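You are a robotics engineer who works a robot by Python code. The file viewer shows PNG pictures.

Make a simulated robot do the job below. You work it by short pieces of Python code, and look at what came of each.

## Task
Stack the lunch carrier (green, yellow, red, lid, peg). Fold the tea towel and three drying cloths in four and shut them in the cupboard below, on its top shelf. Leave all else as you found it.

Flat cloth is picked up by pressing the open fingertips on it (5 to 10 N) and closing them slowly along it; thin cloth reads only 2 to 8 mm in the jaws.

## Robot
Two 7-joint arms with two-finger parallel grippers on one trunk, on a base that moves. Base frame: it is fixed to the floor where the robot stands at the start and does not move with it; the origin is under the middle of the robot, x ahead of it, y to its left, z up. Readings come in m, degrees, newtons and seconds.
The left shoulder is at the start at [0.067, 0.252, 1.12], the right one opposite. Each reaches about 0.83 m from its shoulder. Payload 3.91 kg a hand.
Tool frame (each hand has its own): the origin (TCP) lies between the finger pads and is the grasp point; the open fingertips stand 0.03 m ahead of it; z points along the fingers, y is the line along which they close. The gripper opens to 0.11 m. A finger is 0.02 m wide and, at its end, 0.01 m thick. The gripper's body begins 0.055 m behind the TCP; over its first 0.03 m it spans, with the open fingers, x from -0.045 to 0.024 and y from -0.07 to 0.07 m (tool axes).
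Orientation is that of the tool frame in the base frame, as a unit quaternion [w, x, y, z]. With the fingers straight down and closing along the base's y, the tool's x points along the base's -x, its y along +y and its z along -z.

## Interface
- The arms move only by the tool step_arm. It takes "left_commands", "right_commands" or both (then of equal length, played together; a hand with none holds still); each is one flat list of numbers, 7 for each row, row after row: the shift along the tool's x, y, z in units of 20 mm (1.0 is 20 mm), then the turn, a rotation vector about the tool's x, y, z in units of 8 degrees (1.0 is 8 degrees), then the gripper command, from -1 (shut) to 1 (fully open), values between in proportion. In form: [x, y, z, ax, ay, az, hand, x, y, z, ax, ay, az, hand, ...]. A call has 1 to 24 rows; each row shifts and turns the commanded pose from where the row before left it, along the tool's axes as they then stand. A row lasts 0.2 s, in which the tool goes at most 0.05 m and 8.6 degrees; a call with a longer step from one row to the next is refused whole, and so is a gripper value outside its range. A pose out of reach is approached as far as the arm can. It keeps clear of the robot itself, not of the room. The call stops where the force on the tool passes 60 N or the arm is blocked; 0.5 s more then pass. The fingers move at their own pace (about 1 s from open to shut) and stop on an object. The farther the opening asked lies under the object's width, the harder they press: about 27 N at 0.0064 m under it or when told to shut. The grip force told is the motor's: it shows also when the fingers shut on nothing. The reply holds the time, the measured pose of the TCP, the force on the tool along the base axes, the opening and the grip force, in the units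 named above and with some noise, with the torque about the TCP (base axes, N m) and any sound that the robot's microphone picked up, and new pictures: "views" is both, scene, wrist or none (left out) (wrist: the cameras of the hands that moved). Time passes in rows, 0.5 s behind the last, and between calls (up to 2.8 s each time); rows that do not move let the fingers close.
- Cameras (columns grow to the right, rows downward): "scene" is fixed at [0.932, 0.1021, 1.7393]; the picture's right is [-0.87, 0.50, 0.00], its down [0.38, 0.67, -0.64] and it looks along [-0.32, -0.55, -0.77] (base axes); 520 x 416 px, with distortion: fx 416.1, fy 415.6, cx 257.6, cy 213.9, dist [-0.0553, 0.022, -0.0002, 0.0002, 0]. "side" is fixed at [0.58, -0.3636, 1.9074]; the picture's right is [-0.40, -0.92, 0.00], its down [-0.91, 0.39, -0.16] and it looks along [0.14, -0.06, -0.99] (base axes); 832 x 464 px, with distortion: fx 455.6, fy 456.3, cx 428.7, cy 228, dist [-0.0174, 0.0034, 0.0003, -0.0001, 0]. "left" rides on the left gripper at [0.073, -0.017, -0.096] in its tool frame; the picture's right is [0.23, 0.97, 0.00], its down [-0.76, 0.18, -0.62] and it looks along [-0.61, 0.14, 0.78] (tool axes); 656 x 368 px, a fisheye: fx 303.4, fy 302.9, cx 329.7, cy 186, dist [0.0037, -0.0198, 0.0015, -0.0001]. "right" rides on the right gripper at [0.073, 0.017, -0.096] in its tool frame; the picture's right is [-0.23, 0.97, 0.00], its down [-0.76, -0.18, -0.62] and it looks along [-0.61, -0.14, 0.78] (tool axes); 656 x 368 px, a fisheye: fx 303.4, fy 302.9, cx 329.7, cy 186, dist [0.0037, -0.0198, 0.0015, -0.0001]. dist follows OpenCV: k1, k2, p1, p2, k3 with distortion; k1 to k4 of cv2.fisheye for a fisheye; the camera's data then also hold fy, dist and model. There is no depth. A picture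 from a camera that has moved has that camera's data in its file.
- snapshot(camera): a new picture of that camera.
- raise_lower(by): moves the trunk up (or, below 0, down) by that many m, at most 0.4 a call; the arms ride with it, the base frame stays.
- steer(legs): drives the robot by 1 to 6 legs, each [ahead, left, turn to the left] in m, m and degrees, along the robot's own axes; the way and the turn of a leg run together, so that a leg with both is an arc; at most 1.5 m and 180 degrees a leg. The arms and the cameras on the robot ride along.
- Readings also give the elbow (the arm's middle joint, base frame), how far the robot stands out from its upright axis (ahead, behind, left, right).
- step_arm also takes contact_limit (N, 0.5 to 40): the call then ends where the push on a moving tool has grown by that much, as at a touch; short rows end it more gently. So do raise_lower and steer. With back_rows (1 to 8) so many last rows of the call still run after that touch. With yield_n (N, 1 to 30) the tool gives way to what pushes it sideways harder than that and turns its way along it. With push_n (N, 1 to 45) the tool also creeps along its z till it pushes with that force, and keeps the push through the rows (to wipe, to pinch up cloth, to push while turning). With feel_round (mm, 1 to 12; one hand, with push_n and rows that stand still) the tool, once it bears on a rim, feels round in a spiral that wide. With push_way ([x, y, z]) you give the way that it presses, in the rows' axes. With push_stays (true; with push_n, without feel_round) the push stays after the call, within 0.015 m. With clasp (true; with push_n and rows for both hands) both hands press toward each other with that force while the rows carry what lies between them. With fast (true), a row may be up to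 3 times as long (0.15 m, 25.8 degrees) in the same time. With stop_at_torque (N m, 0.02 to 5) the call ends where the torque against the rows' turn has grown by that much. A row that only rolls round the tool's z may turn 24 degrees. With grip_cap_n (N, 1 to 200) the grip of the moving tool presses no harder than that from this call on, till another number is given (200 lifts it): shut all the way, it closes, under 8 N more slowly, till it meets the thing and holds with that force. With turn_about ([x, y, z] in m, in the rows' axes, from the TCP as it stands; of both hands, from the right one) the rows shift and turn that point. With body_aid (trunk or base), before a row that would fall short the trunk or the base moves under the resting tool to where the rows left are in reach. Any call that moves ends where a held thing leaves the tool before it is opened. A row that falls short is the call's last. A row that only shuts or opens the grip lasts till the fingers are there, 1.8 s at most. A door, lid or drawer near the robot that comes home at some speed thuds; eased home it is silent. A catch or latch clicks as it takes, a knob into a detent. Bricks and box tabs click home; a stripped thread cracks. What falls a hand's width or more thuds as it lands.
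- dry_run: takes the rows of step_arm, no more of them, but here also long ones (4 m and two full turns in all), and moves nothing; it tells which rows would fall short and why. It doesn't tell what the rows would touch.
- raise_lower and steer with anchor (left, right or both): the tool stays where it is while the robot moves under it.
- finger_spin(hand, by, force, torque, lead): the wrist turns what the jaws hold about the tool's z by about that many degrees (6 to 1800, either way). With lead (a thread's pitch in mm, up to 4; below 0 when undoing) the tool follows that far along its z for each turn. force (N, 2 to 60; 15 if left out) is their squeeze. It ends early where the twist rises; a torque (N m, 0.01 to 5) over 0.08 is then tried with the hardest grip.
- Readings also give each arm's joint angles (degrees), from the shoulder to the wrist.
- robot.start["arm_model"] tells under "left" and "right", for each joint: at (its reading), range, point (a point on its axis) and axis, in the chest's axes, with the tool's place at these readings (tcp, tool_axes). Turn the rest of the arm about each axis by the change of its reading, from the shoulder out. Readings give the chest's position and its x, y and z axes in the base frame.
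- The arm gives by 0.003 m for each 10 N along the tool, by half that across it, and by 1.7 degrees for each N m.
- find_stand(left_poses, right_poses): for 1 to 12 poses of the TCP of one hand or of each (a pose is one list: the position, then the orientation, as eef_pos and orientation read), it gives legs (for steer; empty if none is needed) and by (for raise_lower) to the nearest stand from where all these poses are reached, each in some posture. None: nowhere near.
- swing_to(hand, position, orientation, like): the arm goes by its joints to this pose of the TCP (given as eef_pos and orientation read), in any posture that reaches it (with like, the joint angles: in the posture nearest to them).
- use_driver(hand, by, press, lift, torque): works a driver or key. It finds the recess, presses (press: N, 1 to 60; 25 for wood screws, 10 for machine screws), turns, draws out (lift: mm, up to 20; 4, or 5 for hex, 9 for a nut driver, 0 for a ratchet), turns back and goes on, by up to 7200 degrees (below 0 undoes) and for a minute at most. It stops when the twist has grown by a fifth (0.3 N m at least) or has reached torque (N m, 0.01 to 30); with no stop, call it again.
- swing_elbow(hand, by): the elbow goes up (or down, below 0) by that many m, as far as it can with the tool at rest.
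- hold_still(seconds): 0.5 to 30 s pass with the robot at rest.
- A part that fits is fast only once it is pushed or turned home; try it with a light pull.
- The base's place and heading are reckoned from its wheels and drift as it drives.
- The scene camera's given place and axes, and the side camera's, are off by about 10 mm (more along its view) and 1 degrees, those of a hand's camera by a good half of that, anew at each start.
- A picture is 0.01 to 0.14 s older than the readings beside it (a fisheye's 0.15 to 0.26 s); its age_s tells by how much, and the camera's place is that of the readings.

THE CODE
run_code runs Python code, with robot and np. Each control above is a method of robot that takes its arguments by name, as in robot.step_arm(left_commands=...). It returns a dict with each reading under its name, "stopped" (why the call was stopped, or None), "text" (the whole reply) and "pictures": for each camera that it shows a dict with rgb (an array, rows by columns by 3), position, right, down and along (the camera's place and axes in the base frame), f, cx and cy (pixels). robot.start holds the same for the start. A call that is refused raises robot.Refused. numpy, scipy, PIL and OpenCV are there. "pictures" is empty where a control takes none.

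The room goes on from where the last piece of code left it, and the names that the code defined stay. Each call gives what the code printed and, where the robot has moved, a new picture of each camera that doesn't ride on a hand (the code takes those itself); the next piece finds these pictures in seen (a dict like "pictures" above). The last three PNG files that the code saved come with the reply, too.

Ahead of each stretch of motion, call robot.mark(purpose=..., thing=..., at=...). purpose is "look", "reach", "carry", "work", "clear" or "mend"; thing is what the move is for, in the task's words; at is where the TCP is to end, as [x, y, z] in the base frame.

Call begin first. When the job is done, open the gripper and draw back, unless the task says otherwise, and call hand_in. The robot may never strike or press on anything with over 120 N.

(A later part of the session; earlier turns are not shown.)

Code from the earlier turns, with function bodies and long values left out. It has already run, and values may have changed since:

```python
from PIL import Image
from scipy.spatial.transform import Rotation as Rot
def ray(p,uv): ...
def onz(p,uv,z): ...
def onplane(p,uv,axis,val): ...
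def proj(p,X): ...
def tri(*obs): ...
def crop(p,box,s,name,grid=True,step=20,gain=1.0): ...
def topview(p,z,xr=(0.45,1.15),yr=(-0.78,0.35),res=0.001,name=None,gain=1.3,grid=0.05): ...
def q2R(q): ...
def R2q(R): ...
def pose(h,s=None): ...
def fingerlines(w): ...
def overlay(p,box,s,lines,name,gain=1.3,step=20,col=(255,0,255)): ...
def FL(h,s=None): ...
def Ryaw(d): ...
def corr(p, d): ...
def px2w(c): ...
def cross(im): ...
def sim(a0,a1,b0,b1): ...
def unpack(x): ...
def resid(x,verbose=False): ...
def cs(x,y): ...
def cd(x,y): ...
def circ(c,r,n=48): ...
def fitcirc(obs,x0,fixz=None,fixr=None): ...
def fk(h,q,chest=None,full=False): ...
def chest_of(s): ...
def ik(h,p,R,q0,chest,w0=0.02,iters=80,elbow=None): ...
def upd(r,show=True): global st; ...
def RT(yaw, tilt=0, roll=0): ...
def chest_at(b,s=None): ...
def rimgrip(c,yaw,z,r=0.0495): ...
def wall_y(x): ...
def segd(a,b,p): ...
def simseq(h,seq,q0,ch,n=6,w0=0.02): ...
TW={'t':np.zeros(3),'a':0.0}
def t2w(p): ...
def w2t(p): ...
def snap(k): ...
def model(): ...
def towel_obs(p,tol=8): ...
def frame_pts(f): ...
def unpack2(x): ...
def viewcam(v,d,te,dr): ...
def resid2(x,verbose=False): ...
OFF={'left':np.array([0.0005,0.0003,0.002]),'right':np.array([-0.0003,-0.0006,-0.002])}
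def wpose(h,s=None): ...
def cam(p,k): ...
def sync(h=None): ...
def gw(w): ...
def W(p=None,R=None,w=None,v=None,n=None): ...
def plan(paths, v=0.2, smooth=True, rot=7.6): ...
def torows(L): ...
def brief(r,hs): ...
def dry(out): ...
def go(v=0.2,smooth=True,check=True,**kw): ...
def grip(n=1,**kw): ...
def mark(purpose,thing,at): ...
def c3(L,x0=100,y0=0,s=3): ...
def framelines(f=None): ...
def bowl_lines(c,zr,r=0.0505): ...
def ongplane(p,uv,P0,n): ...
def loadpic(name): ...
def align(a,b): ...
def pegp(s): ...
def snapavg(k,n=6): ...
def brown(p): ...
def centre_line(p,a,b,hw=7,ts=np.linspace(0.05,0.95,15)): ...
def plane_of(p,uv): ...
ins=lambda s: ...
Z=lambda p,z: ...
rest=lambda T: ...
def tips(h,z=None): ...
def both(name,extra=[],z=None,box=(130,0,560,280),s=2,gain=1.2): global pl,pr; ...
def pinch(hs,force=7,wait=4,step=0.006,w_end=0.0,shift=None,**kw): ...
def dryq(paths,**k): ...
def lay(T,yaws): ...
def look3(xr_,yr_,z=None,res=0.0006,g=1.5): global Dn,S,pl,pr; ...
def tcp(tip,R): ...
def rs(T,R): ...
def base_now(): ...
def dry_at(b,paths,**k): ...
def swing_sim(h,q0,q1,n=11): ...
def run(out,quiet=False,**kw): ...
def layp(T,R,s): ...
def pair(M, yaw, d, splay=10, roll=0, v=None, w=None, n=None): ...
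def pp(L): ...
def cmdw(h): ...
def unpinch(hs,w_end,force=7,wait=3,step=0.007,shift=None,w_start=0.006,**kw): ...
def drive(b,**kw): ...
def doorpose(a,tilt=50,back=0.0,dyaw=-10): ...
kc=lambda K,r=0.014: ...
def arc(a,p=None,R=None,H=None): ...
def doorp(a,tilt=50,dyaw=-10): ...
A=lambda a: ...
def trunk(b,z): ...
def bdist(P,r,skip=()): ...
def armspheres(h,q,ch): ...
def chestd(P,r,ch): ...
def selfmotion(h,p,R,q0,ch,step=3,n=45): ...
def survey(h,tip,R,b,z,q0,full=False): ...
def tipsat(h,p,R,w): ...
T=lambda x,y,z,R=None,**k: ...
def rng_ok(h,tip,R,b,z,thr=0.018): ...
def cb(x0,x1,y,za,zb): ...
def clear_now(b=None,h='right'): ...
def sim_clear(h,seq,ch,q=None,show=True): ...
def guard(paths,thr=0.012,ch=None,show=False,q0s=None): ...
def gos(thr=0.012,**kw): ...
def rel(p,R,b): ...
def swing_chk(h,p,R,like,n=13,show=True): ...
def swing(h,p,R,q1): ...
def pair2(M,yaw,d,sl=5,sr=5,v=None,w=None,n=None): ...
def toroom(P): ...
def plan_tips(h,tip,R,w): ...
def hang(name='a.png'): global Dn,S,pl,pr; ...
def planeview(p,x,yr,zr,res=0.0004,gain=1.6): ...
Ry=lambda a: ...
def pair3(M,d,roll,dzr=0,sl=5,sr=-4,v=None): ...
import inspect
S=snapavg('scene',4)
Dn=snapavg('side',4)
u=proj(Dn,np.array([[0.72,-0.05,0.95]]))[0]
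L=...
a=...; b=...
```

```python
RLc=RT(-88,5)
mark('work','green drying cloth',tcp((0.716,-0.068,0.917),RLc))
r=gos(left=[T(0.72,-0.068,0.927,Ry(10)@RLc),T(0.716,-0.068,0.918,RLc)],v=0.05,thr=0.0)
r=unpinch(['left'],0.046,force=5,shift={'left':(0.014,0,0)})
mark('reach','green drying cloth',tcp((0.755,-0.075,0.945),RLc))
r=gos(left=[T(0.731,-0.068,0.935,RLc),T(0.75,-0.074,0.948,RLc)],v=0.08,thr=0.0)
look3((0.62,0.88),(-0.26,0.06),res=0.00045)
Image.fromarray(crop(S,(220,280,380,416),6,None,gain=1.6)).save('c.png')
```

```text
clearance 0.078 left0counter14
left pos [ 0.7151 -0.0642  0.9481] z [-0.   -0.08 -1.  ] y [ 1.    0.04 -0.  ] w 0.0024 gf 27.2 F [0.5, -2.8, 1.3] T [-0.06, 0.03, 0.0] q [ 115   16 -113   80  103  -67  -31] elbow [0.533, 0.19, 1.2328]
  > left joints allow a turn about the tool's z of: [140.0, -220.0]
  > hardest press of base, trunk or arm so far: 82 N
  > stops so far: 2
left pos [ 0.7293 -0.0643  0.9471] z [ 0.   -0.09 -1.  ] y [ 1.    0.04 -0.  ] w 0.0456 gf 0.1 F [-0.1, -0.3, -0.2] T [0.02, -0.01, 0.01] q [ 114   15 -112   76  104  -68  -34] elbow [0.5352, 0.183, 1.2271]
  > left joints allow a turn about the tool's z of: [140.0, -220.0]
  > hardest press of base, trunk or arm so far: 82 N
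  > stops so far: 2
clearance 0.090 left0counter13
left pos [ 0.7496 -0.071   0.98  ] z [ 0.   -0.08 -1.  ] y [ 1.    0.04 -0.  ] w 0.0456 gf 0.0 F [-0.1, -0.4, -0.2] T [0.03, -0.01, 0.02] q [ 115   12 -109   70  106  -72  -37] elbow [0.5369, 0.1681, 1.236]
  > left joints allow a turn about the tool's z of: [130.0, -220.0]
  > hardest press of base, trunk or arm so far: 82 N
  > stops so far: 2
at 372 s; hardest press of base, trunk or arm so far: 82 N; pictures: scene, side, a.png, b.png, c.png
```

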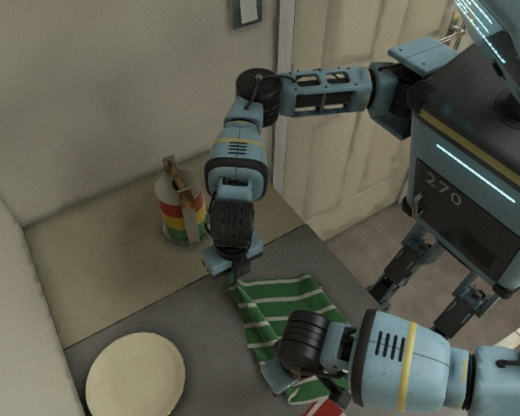

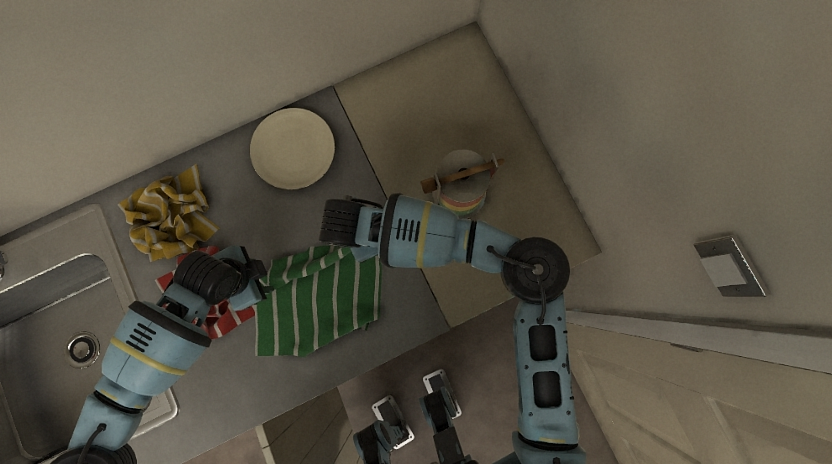

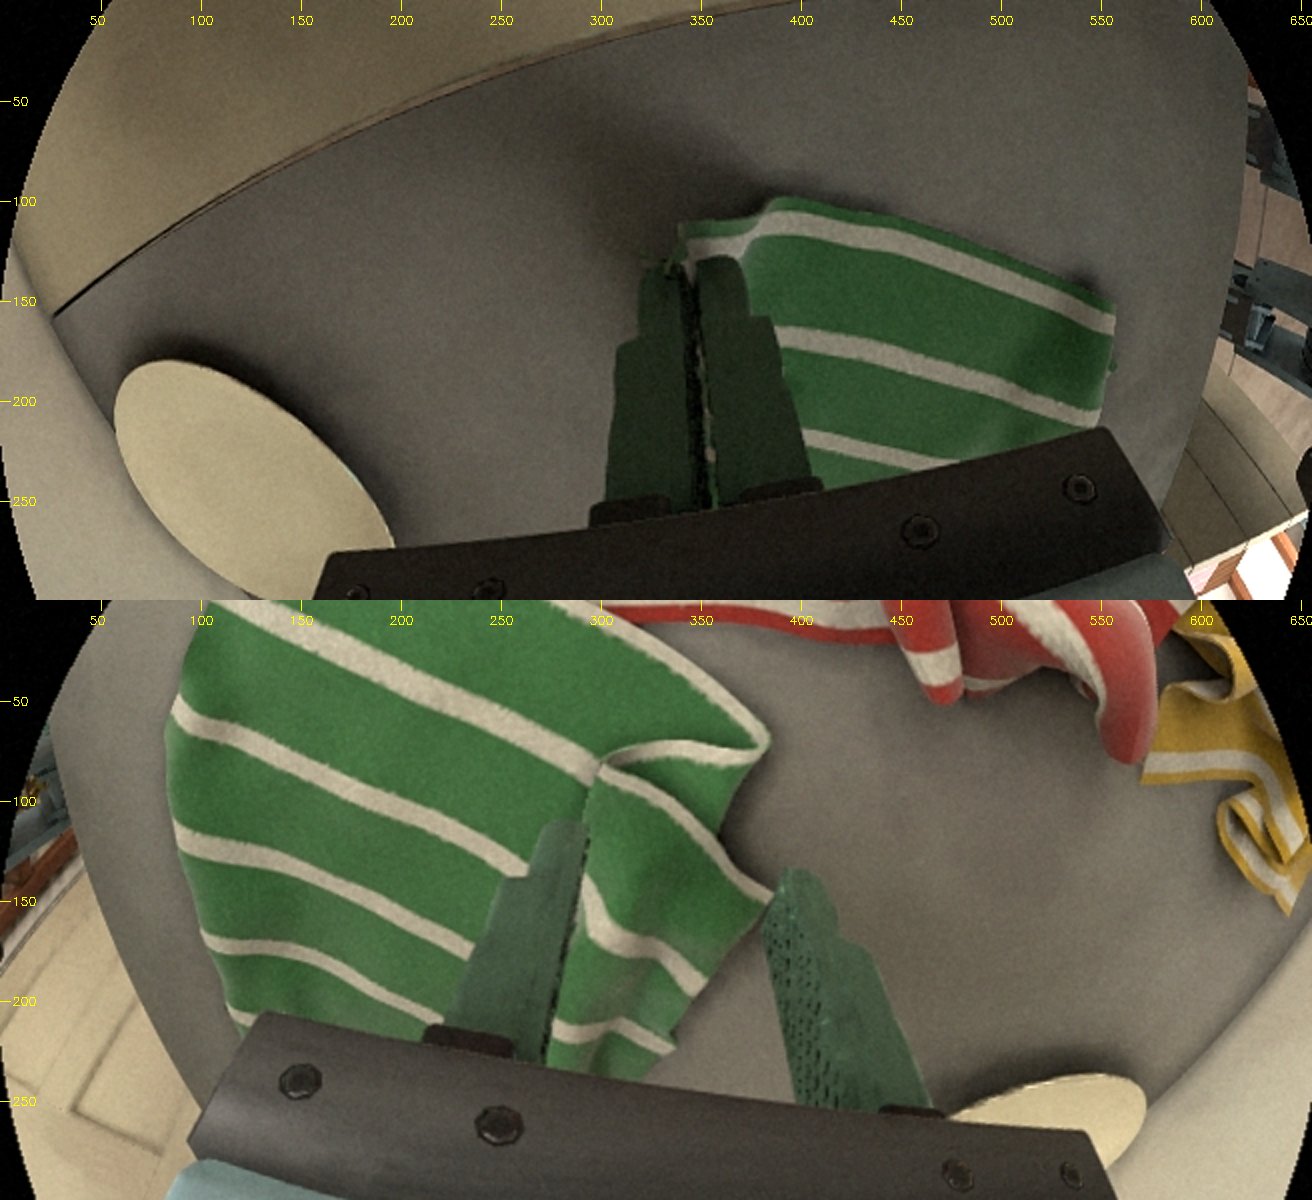

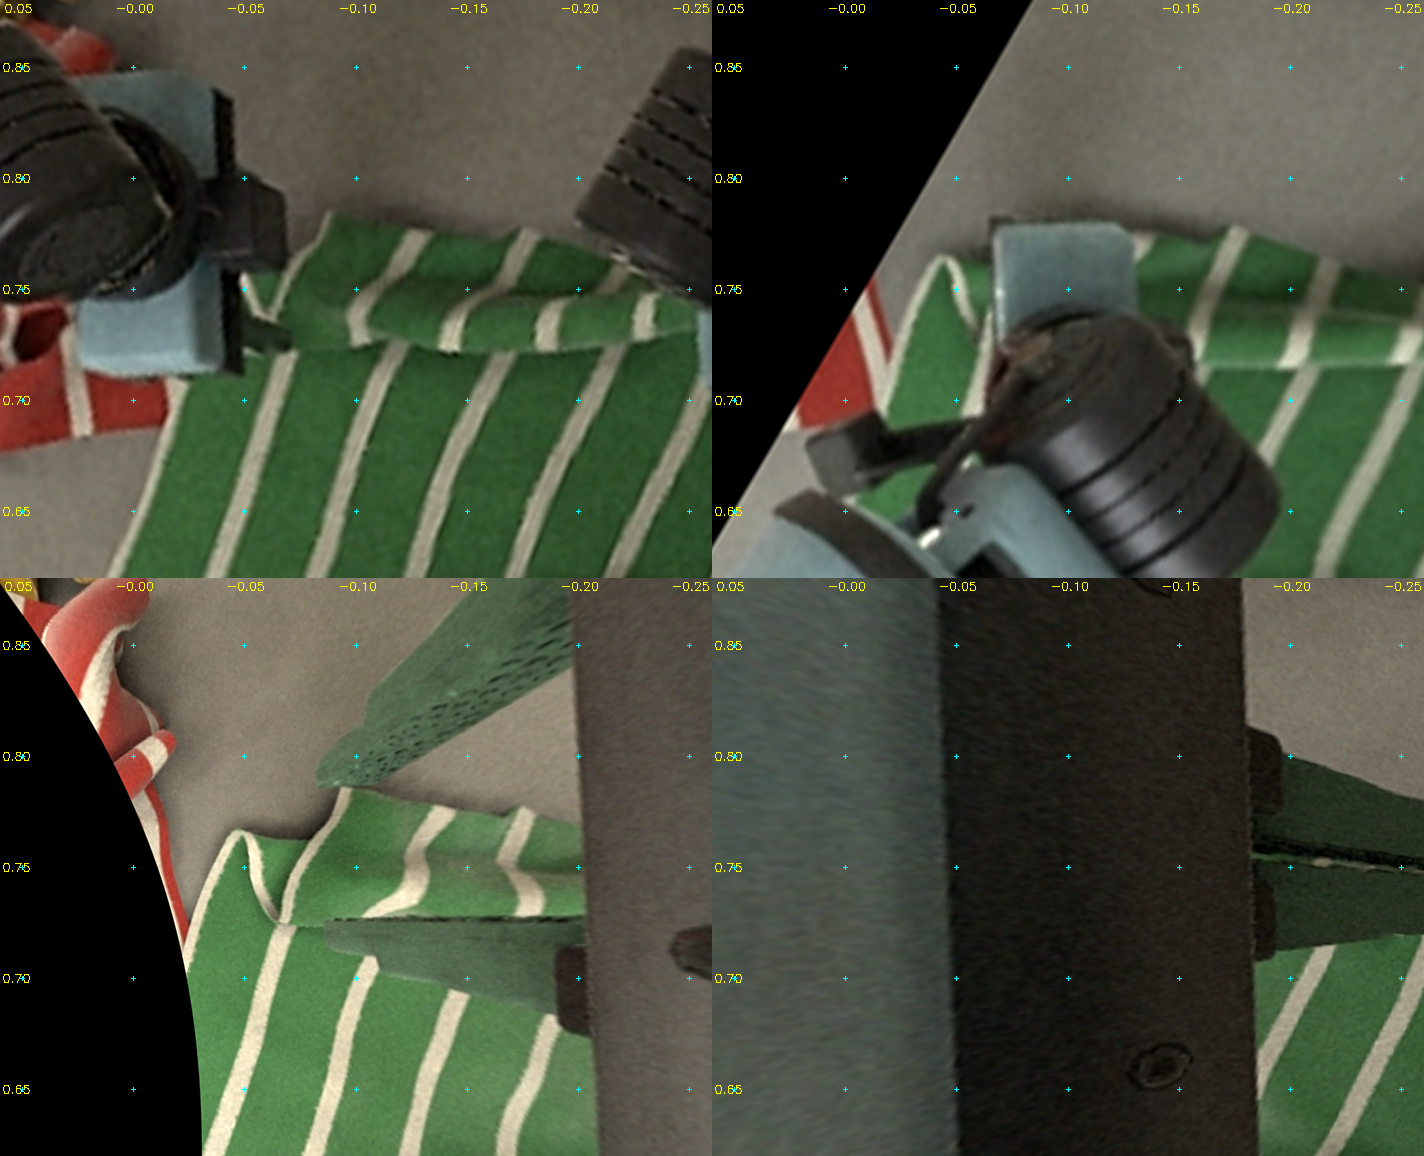

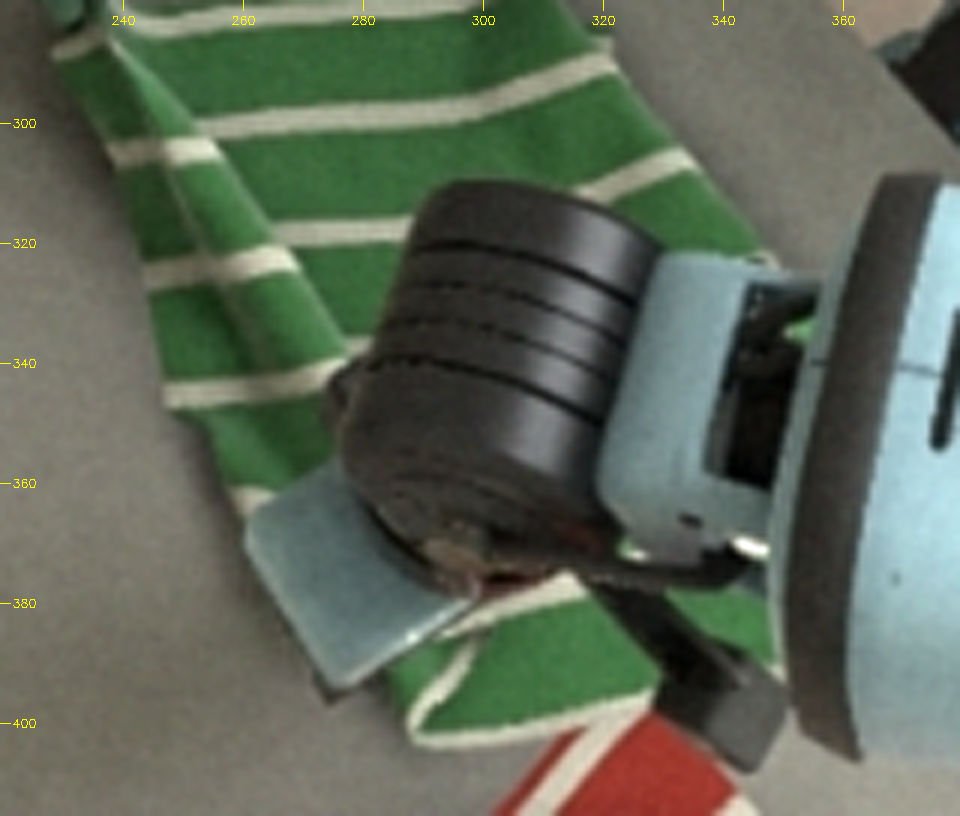

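```python
pl=snapavg('left',3); Dn=snapavg('side',3)
for z in (0.910,0.914,0.918): print(z,onz(pl,(384,149),z).round(4),onz(pl,(358,116),z).round(4))
u=proj(Dn,np.array([[0.785,-0.09,0.912]]))[0]; print(u)
a=crop(pl,(280,40,440,200),5,None,step=20,gain=1.2); b=crop(Dn,(int(u[0])-25,int(u[1])-25,int(u[0])+25,int(u[1])+25),16,None,step=5,gain=2.0)
Image.fromarray(np.hstack([a,b])).save('a.png')
print(OFF, TW)
```

```text
0.91 [ 0.7877 -0.1     0.91  ] [ 0.7635 -0.0813  0.91  ]
0.914 [ 0.7862 -0.0974  0.914 ] [ 0.7626 -0.0791  0.914 ]
0.918 [ 0.7847 -0.0947  0.918 ] [ 0.7617 -0.077   0.918 ]
[272.4729 259.1279]
{'left': array([0.0005, 0.0003, 0.002 ]), 'right': array([-0.0003, -0.0006, -0.002 ])} {'t': array([ 0.0019, -0.0059,  0.    ]), 'a': -0.1696837061130644}
at 372 s; hardest press of base, trunk or arm so far: 82 N; pictures: a.png
```

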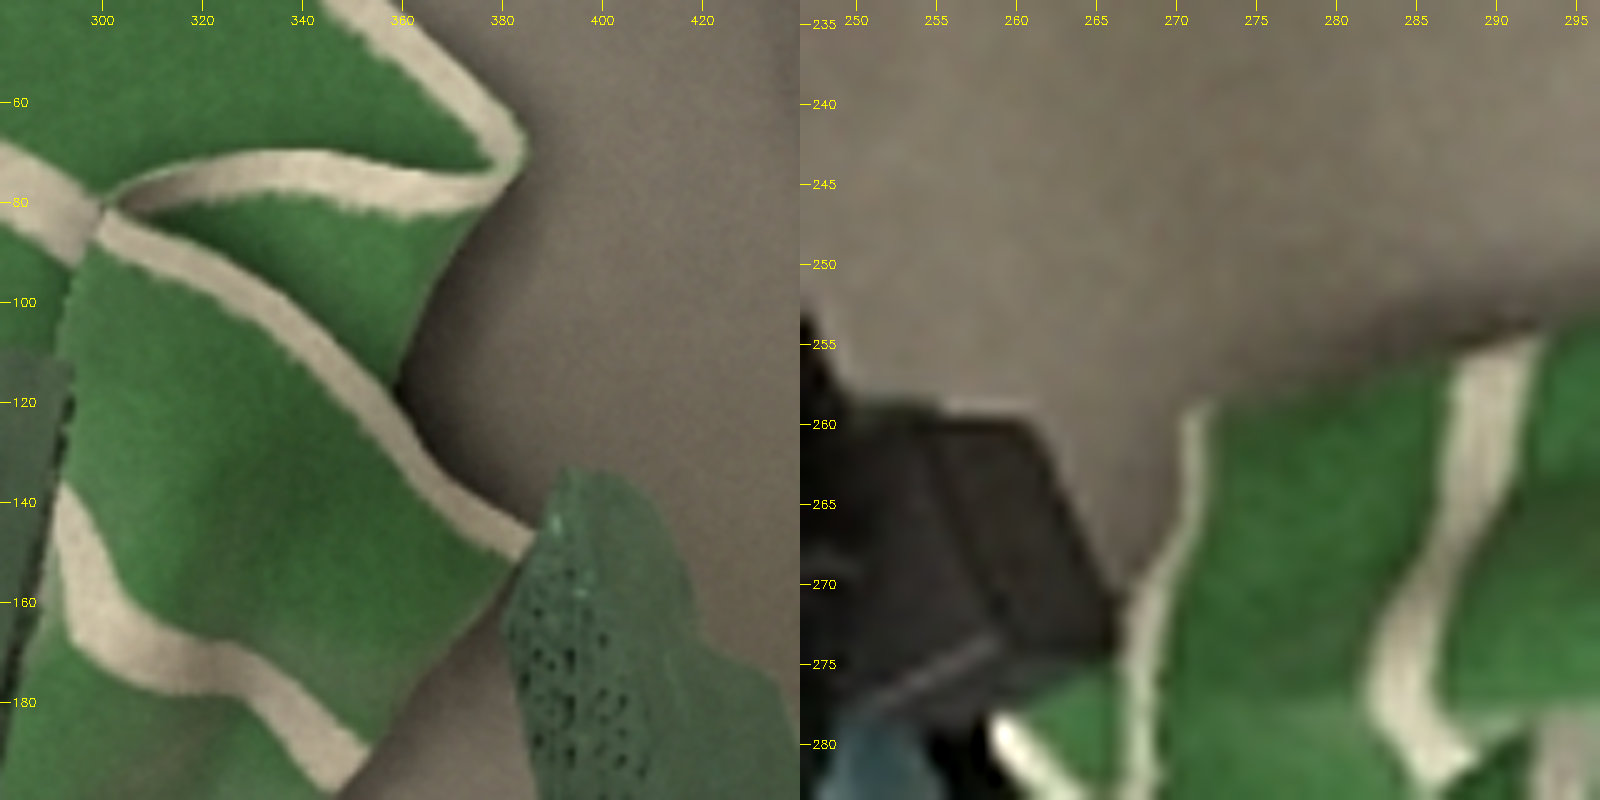

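```python
print(tri((pl,(387,146.5)),(Dn,(271,258.5))))
print(tri((pl,(383,70)),(S,(288.5,403))))
print(tri((pl,(350,193)),(Dn,(290.5,254.5))))
Rg=RT(-100,5); e=Rg[:,1].copy(); e[2]=0; e/=np.linalg.norm(e); print(e)
# roll so that the far finger is lower
Q=Rot.from_rotvec(np.radians(14)*np.array([-e[1],e[0],0])).as_matrix(); Rg2=Q@Rg; print(Rg2[:,1],Rg2[:,2])
far=np.array([0.776,-0.106,0.9145]); w=0.036
c=far-(w/2+0.004)*Rg2[:,1]; print(c)
path=[T(*(c+[0,0,0.02]),Rg2,w=w),T(*c,Rg2),T(*(c+[0.06,0,0]),Rg2)]
guard({'left':path},None,show=True)
```

```text
(array([ 0.7851, -0.0903,  0.9213]), [0.0006, 0.0006])
(array([ 0.7653, -0.0431,  0.9208]), [0.0016, 0.0016])
(array([ 0.7753, -0.1325,  0.9236]), [0.0011, 0.0011])
[ 0.9848 -0.1736  0.    ]
[ 0.9556 -0.1685 -0.2419] [-0.2525 -0.044  -0.9666]
[ 0.755  -0.1023  0.9198]
   left 0 [ 0.763 -0.101  0.969] min 0.091 counter13 [ 108   -8 -107   30  114  -92  -67] elbow [0.54 0.05 1.19] err 0.000
   left 1 [ 0.763 -0.101  0.949] min 0.071 counter13 [ 106   -9 -107   28  114  -91  -68] elbow [0.54 0.04 1.18] err 0.000
   left 2 [ 0.823 -0.101  0.949] min 0.028 counter13 [  98  -20 -112    5  118  -99  -83] elbow [ 0.51 -0.02  1.14] err 0.098
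at 372 s; hardest press of base, trunk or arm so far: 82 N; pictures: none, as the robot has not moved
```

```python
Rg=RT(-98,8); e=Rg[:,1].copy(); e[2]=0; e/=np.linalg.norm(e)
Q=Rot.from_rotvec(np.radians(-14)*np.array([-e[1],e[0],0])).as_matrix(); Rg2=Q@Rg; print(Rg2[:,1],Rg2[:,2])
near=np.array([0.774,-0.103,0.9155]); w=0.038
c=near+(w/2+0.004)*Rg2[:,1]; print(c)
path=[T(*(c+[-0.002,0,0.02]),Rg2,w=w),T(*c,Rg2),T(*(c+[0.048,0.003,0]),Rg2),T(0.815,-0.098,0.94,Rg),T(0.81,-0.098,0.9145,Rg)]
guard({'left':path},None,show=True)
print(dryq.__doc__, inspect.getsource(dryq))
```

```text
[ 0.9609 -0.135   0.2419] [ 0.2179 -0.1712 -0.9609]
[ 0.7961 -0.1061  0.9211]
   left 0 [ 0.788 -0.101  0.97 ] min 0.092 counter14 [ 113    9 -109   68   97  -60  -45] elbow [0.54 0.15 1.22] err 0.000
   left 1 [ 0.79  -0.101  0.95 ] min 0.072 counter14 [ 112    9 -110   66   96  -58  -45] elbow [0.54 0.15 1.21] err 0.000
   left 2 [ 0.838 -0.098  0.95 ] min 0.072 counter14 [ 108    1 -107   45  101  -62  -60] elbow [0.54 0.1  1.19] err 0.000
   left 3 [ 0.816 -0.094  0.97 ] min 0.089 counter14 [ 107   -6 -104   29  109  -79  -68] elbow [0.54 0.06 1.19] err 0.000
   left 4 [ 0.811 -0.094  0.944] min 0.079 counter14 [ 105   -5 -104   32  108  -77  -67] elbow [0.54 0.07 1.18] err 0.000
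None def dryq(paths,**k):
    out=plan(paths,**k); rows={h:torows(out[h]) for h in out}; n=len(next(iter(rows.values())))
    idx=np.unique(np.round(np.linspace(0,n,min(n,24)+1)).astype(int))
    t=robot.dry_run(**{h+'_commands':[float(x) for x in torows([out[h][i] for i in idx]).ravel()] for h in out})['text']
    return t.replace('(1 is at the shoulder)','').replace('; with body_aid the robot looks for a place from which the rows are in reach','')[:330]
at 372 s; hardest press of base, trunk or arm so far: 82 N; pictures: none, as the robot has not moved
```

```python
Rg=RT(-96,11)
mark('work','green drying cloth',tcp(c+[0.045,0.003,0],Rg2))
r=gos(left=[T(*(c+[-0.004,0.002,0.02]),Rg2,w=w),T(*c,Rg2,v=0.05)],v=0.1,thr=0.0)
PWl=list(Rg2.T@np.array([0,0,-1.]))
r=run(plan({'left':[W(n=3),T(*(c+[0.045,0.003,0]),Rg2,v=0.04)]},smooth=False),push_n=4,push_way=PWl)
mark('reach','green drying cloth',tcp((0.805,-0.098,0.945),Rg))
r=gos(left=[T(*(c+[0.045,0.003,0.018]),Rg2),T(0.805,-0.096,0.947,Rg,w=0.04)],v=0.08,thr=0.0)
look3((0.66,0.9),(-0.26,0.06),res=0.00045)
```

```text
clearance 0.072 left1counter14
left pos [ 0.7902 -0.1003  0.9522] z [ 0.22 -0.17 -0.96] y [ 0.96 -0.13  0.24] w 0.0379 gf 0.0 F [-0.3, -0.2, 0.5] T [0.03, -0.02, 0.04] q [ 112   10 -110   68   96  -58  -45] elbow [0.541, 0.155, 1.215]
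  > left joints allow a turn about the tool's z of: [120.0, -220.0]
  > hardest press of base, trunk or arm so far: 82 N
  > stops so far: 2
left pos [ 0.834  -0.0978  0.9471] z [ 0.22 -0.17 -0.96] y [ 0.96 -0.13  0.24] w 0.0379 gf 0.0 F [-1.2, -1.0, 4.4] T [0.1, 0.09, 0.05] q [ 108    4 -106   49   99  -61  -58] elbow [0.5442, 0.1171, 1.1911]
  > left joints allow a turn about the tool's z of: [110.0, -230.0]
  > hardest press of base, trunk or arm so far: 82 N
  > stops so far: 2
clearance 0.079 left0counter14
left pos [ 0.8059 -0.0901  0.9771] z [-0.02 -0.19 -0.98] y [ 0.99 -0.1   0.  ] w 0.041 gf 0.0 F [0.0, -0.5, -0.3] T [0.07, -0.02, 0.02] q [ 109    3 -101   44  107  -77  -61] elbow [0.545, 0.112, 1.1989]
  > left joints allow a turn about the tool's z of: [110.0, -240.0]
  > hardest press of base, trunk or arm so far: 82 N
  > stops so far: 2
at 377 s; hardest press of base, trunk or arm so far: 82 N; pictures: scene, side, a.png, b.png
```

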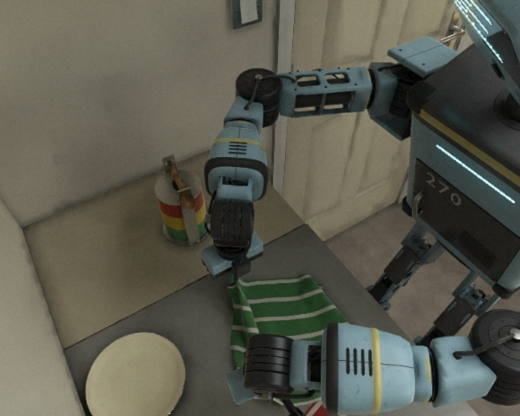

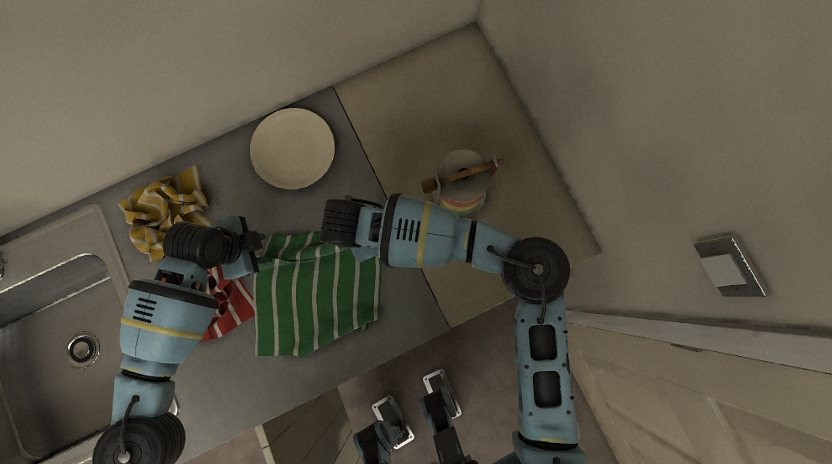

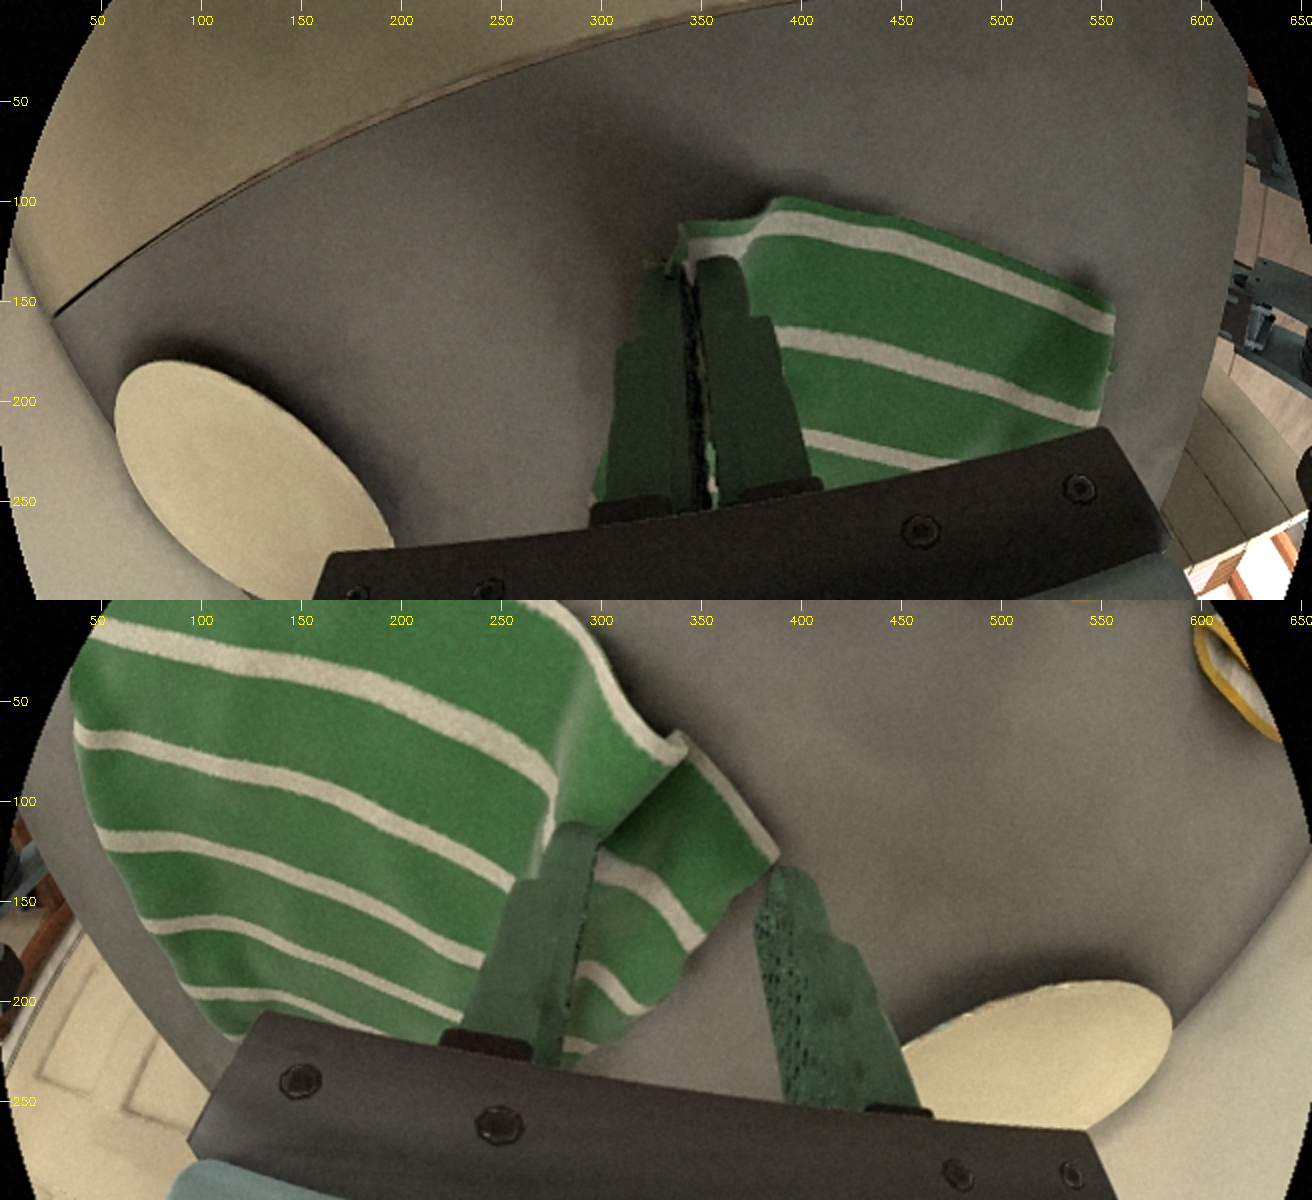

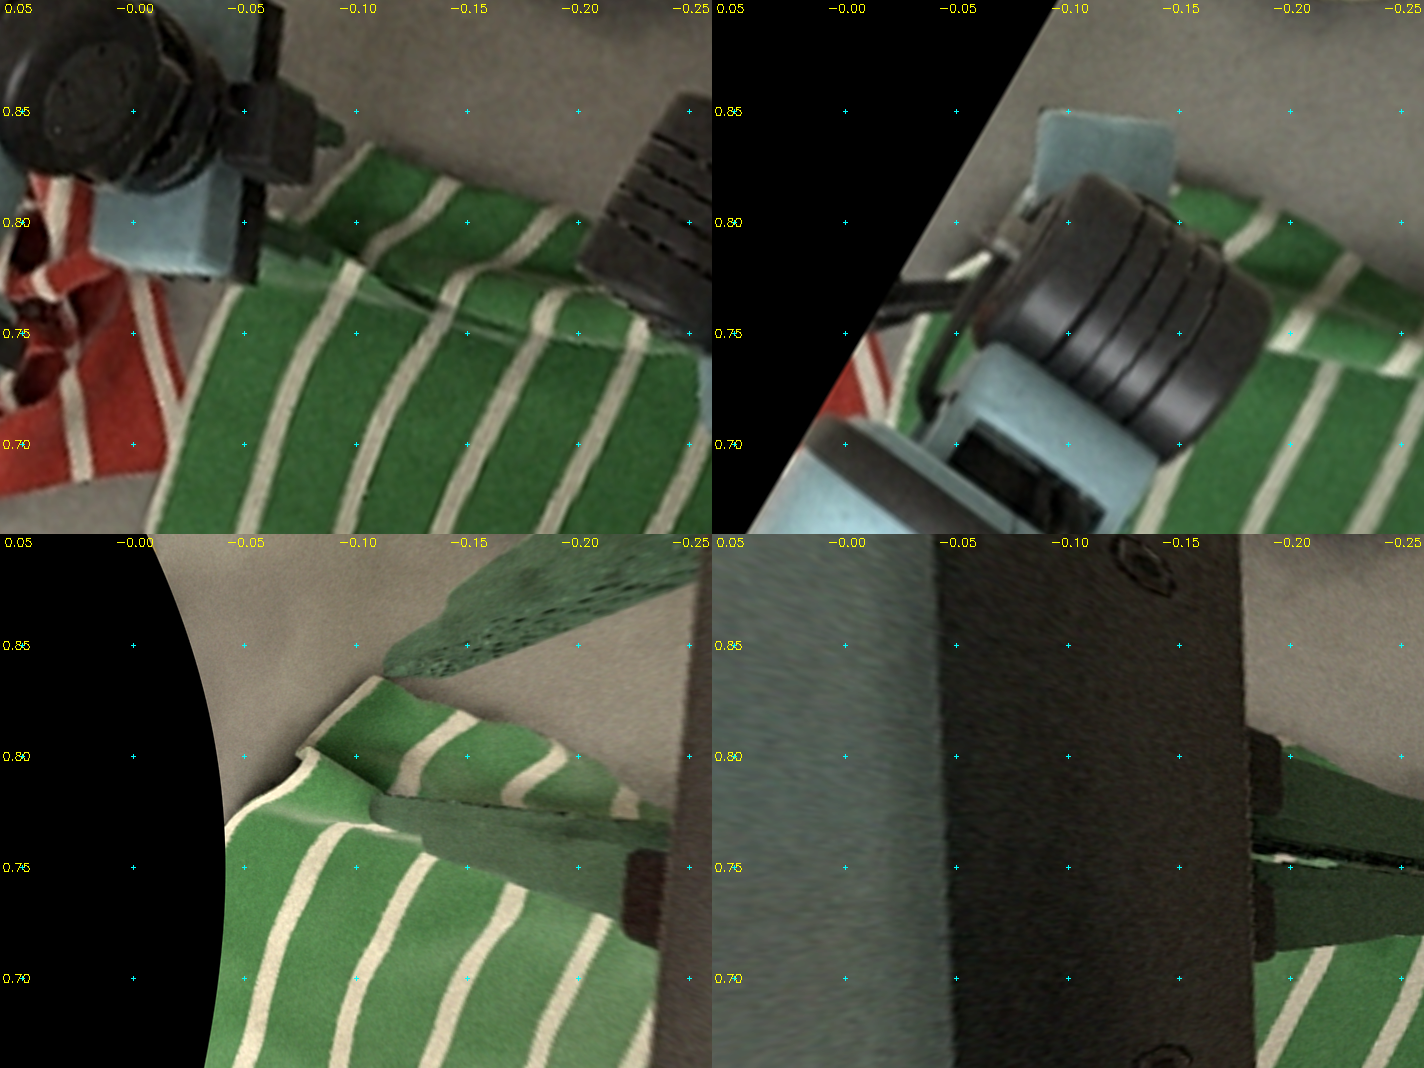

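```python
pl=snapavg('left',3); Dn=snapavg('side',3)
u=proj(Dn,np.array([[0.835,-0.108,0.912]]))[0]; print(u)
for z in (0.910,0.914): print(z,onz(pl,(389,128),z).round(4))
Rg=RT(-114,14); e=Rg[:,1].copy(); e[2]=0; e/=np.linalg.norm(e); hdir=np.array([e[1],-e[0],0])
C=np.array([0.8355,-0.1095,0.9145]); w=0.031
c=C-(0.006+w/2)*e+0.012*hdir; print(c)
path=[T(*(c+0.009*e+[0,0,0.02]),Rg,w=w),T(*c,Rg,v=0.04)]
guard({'left':path},None,show=True); print(dryq({'left':path}))
pts=plan_tips('left',c-[0,0,0.004],Rg,w)
a=overlay(pl,(280,40,440,200),5,pts,None,gain=1.2,col=(255,0,255)); b=overlay(Dn,(int(u[0])-25,int(u[1])-15,int(u[0])+25,int(u[1])+35),16,pts,None,gain=2.0,col=(255,0,255))
Image.fromarray(np.hstack([a,b])).save('a.png')
```

```text
[272.003 234.914]
0.91 [ 0.8383 -0.1139  0.91  ]
0.914 [ 0.8372 -0.1109  0.914 ]
[ 0.811  -0.1117  0.9145]
   left 0 [ 0.822 -0.109  0.964] min 0.104 counter13 [105 -10 -98  17 110 -83 -89] elbow [0.54 0.04 1.18] err 0.011
   left 1 [ 0.814 -0.105  0.944] min 0.079 counter14 [103 -10 -99  15 110 -82 -92] elbow [0.54 0.04 1.17] err 0.012
left hand would fall short: row 4 (row 4: the arm is stretched; short by 0.004 m and 2.0 degrees; another posture of the arm reaches the last pose)
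at 377 s; hardest press of base, trunk or arm so far: 82 N; pictures: scene, side, a.png
```

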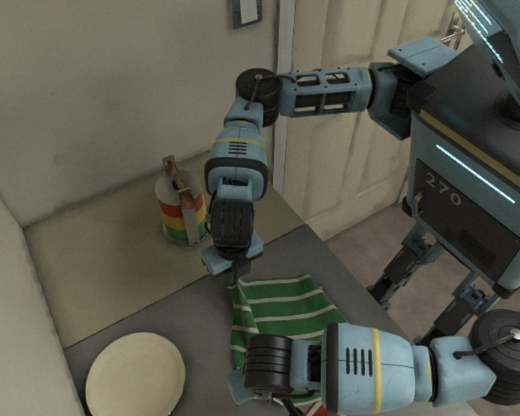

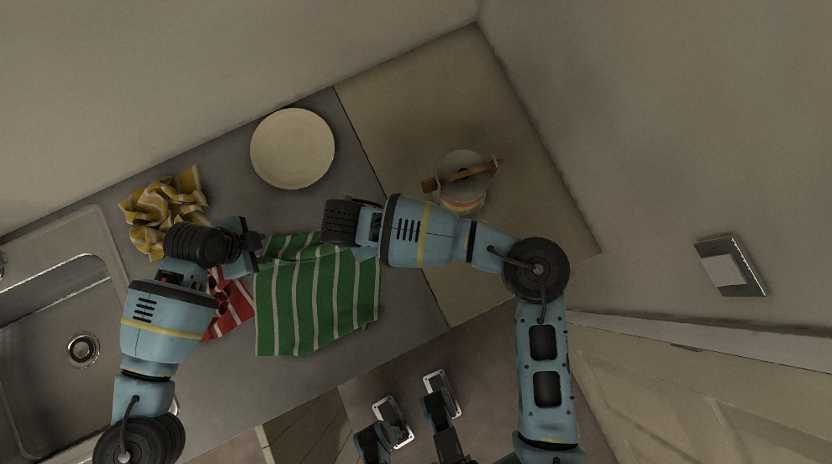

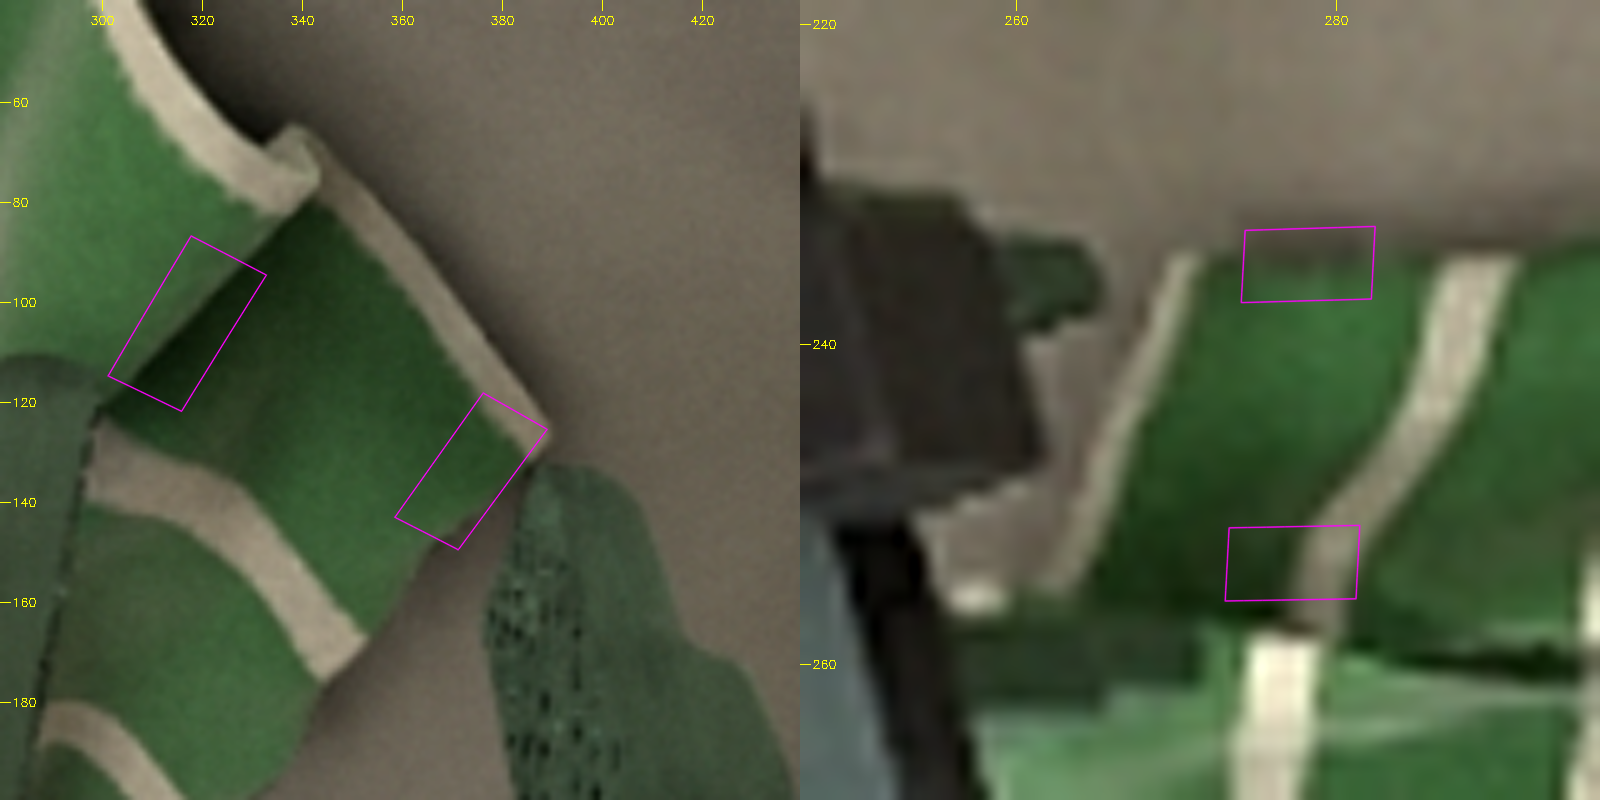

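```python
for yaw,tl,ro in ((-108,18,0),(-105,16,0),(-108,16,3),(-104,20,0),(-108,22,0)):
    Rg=Ry(ro)@RT(yaw,tl); e=Rg[:,1].copy(); e[2]=0; e/=np.linalg.norm(e); hdir=np.array([e[1],-e[0],0])
    c=np.array([0.8108,-0.1135,0.916])
    path=[T(*(c+0.008*e+[0,0,0.02]),Rg,w=w),T(*(c-[0,0,0.004]),Rg,v=0.04)]
    print(yaw,tl,ro); guard({'left':path},None,show=True); print(dryq({'left':path}))
```

```text
-108 18 0
   left 0 [ 0.821 -0.107  0.965] min 0.099 counter14 [104  -8 -96  19 112 -82 -86] elbow [0.54 0.05 1.18] err 0.008
   left 1 [ 0.814 -0.105  0.941] min 0.074 counter14 [102 -12 -97  11 112 -82 -91] elbow [0.53 0.03 1.16] err 0.002
every row is in reach
-105 16 0
   left 0 [ 0.821 -0.108  0.965] min 0.099 counter14 [104 -15 -97   6 111 -84 -89] elbow [0.53 0.01 1.17] err 0.004
   left 1 [ 0.813 -0.106  0.941] min 0.074 counter13 [102  -9 -98  18 110 -80 -84] elbow [0.54 0.04 1.16] err 0.000
every row is in reach
-108 16 3
   left 0 [ 0.819 -0.108  0.965] min 0.097 counter14 [105  -7 -97  23 110 -79 -84] elbow [0.54 0.05 1.18] err 0.000
   left 1 [ 0.812 -0.106  0.941] min 0.073 counter14 [103  -4 -98  30 109 -76 -81] elbow [0.54 0.07 1.17] err 0.000
every row is in reach
-104 20 0
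   left 0 [ 0.821 -0.105  0.964] min 0.097 counter14 [103 -13 -95   8 113 -83 -89] elbow [0.53 0.02 1.17] err 0.003
   left 1 [ 0.813 -0.104  0.94 ] min 0.073 counter13 [102  -7 -96  19 112 -79 -84] elbow [0.54 0.05 1.16] err 0.000
every row is in reach
-108 22 0
   left 0 [ 0.822 -0.105  0.964] min 0.094 counter12 [103  -7 -94  19 114 -82 -88] elbow [0.54 0.06 1.17] err 0.010
   left 1 [ 0.814 -0.103  0.94 ] min 0.070 counter12 [101  -8 -95  16 114 -81 -90] elbow [0.54 0.05 1.16] err 0.004
every row is in reach
at 377 s; hardest press of base, trunk or arm so far: 82 N; pictures: scene, side
```

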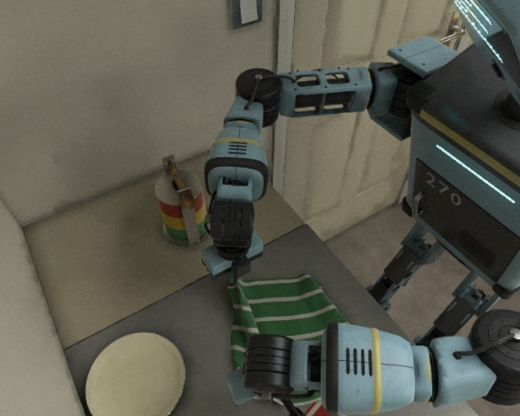

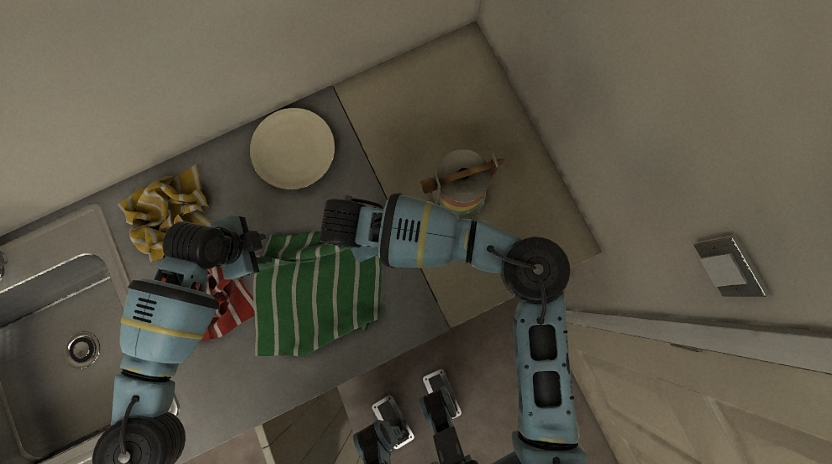

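```python
Rg=Ry(0.7)@RT(-105,16); e=Rg[:,1].copy(); e[2]=0; e/=np.linalg.norm(e)
c=np.array([0.8108,-0.1140,0.917])
mark('reach','green drying cloth',tcp(c,Rg))
r=gos(left=[T(*(c+0.006*e+[0,0,0.017]),Rg,w=0.031),T(*c,Rg,v=0.04)],v=0.07,thr=0.0)
r=pinch(['left'],7,step=0.005)
look3((0.66,0.9),(-0.26,0.06),res=0.00045)
```

```text
clearance 0.079 left1counter14
left pos [ 0.8131 -0.1058  0.9463] z [-0.06 -0.26 -0.96] y [ 0.97 -0.26  0.02] w 0.0314 gf 0.0 F [0.3, -0.7, -0.1] T [0.08, 0.04, 0.01] q [103  -3 -97  30 108 -77 -78] elbow [0.542, 0.0759, 1.1701]
  > left joints allow a turn about the tool's z of: [90.0, -250.0]
  > hardest press of base, trunk or arm so far: 82 N
  > stops so far: 2
left pos [ 0.8127 -0.1078  0.9412] z [-0.05 -0.26 -0.96] y [ 0.97 -0.26  0.02] w 0.0029 gf 5.9 F [-1.1, -0.2, 7.4] T [0.08, 0.02, 0.02] q [102  -4 -97  28 108 -77 -79] elbow [0.5411, 0.0721, 1.1661]
  > left_mean force: [-0.78, -0.49, 6.94]
  > right_mean force: [0.09, -0.64, -0.33]
  > left joints allow a turn about the tool's z of: [90.0, -250.0]
  > hardest press of base, trunk or arm so far: 82 N
  > stops so far: 2
at 387 s; hardest press of base, trunk or arm so far: 82 N; pictures: scene, side, a.png, b.png
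```

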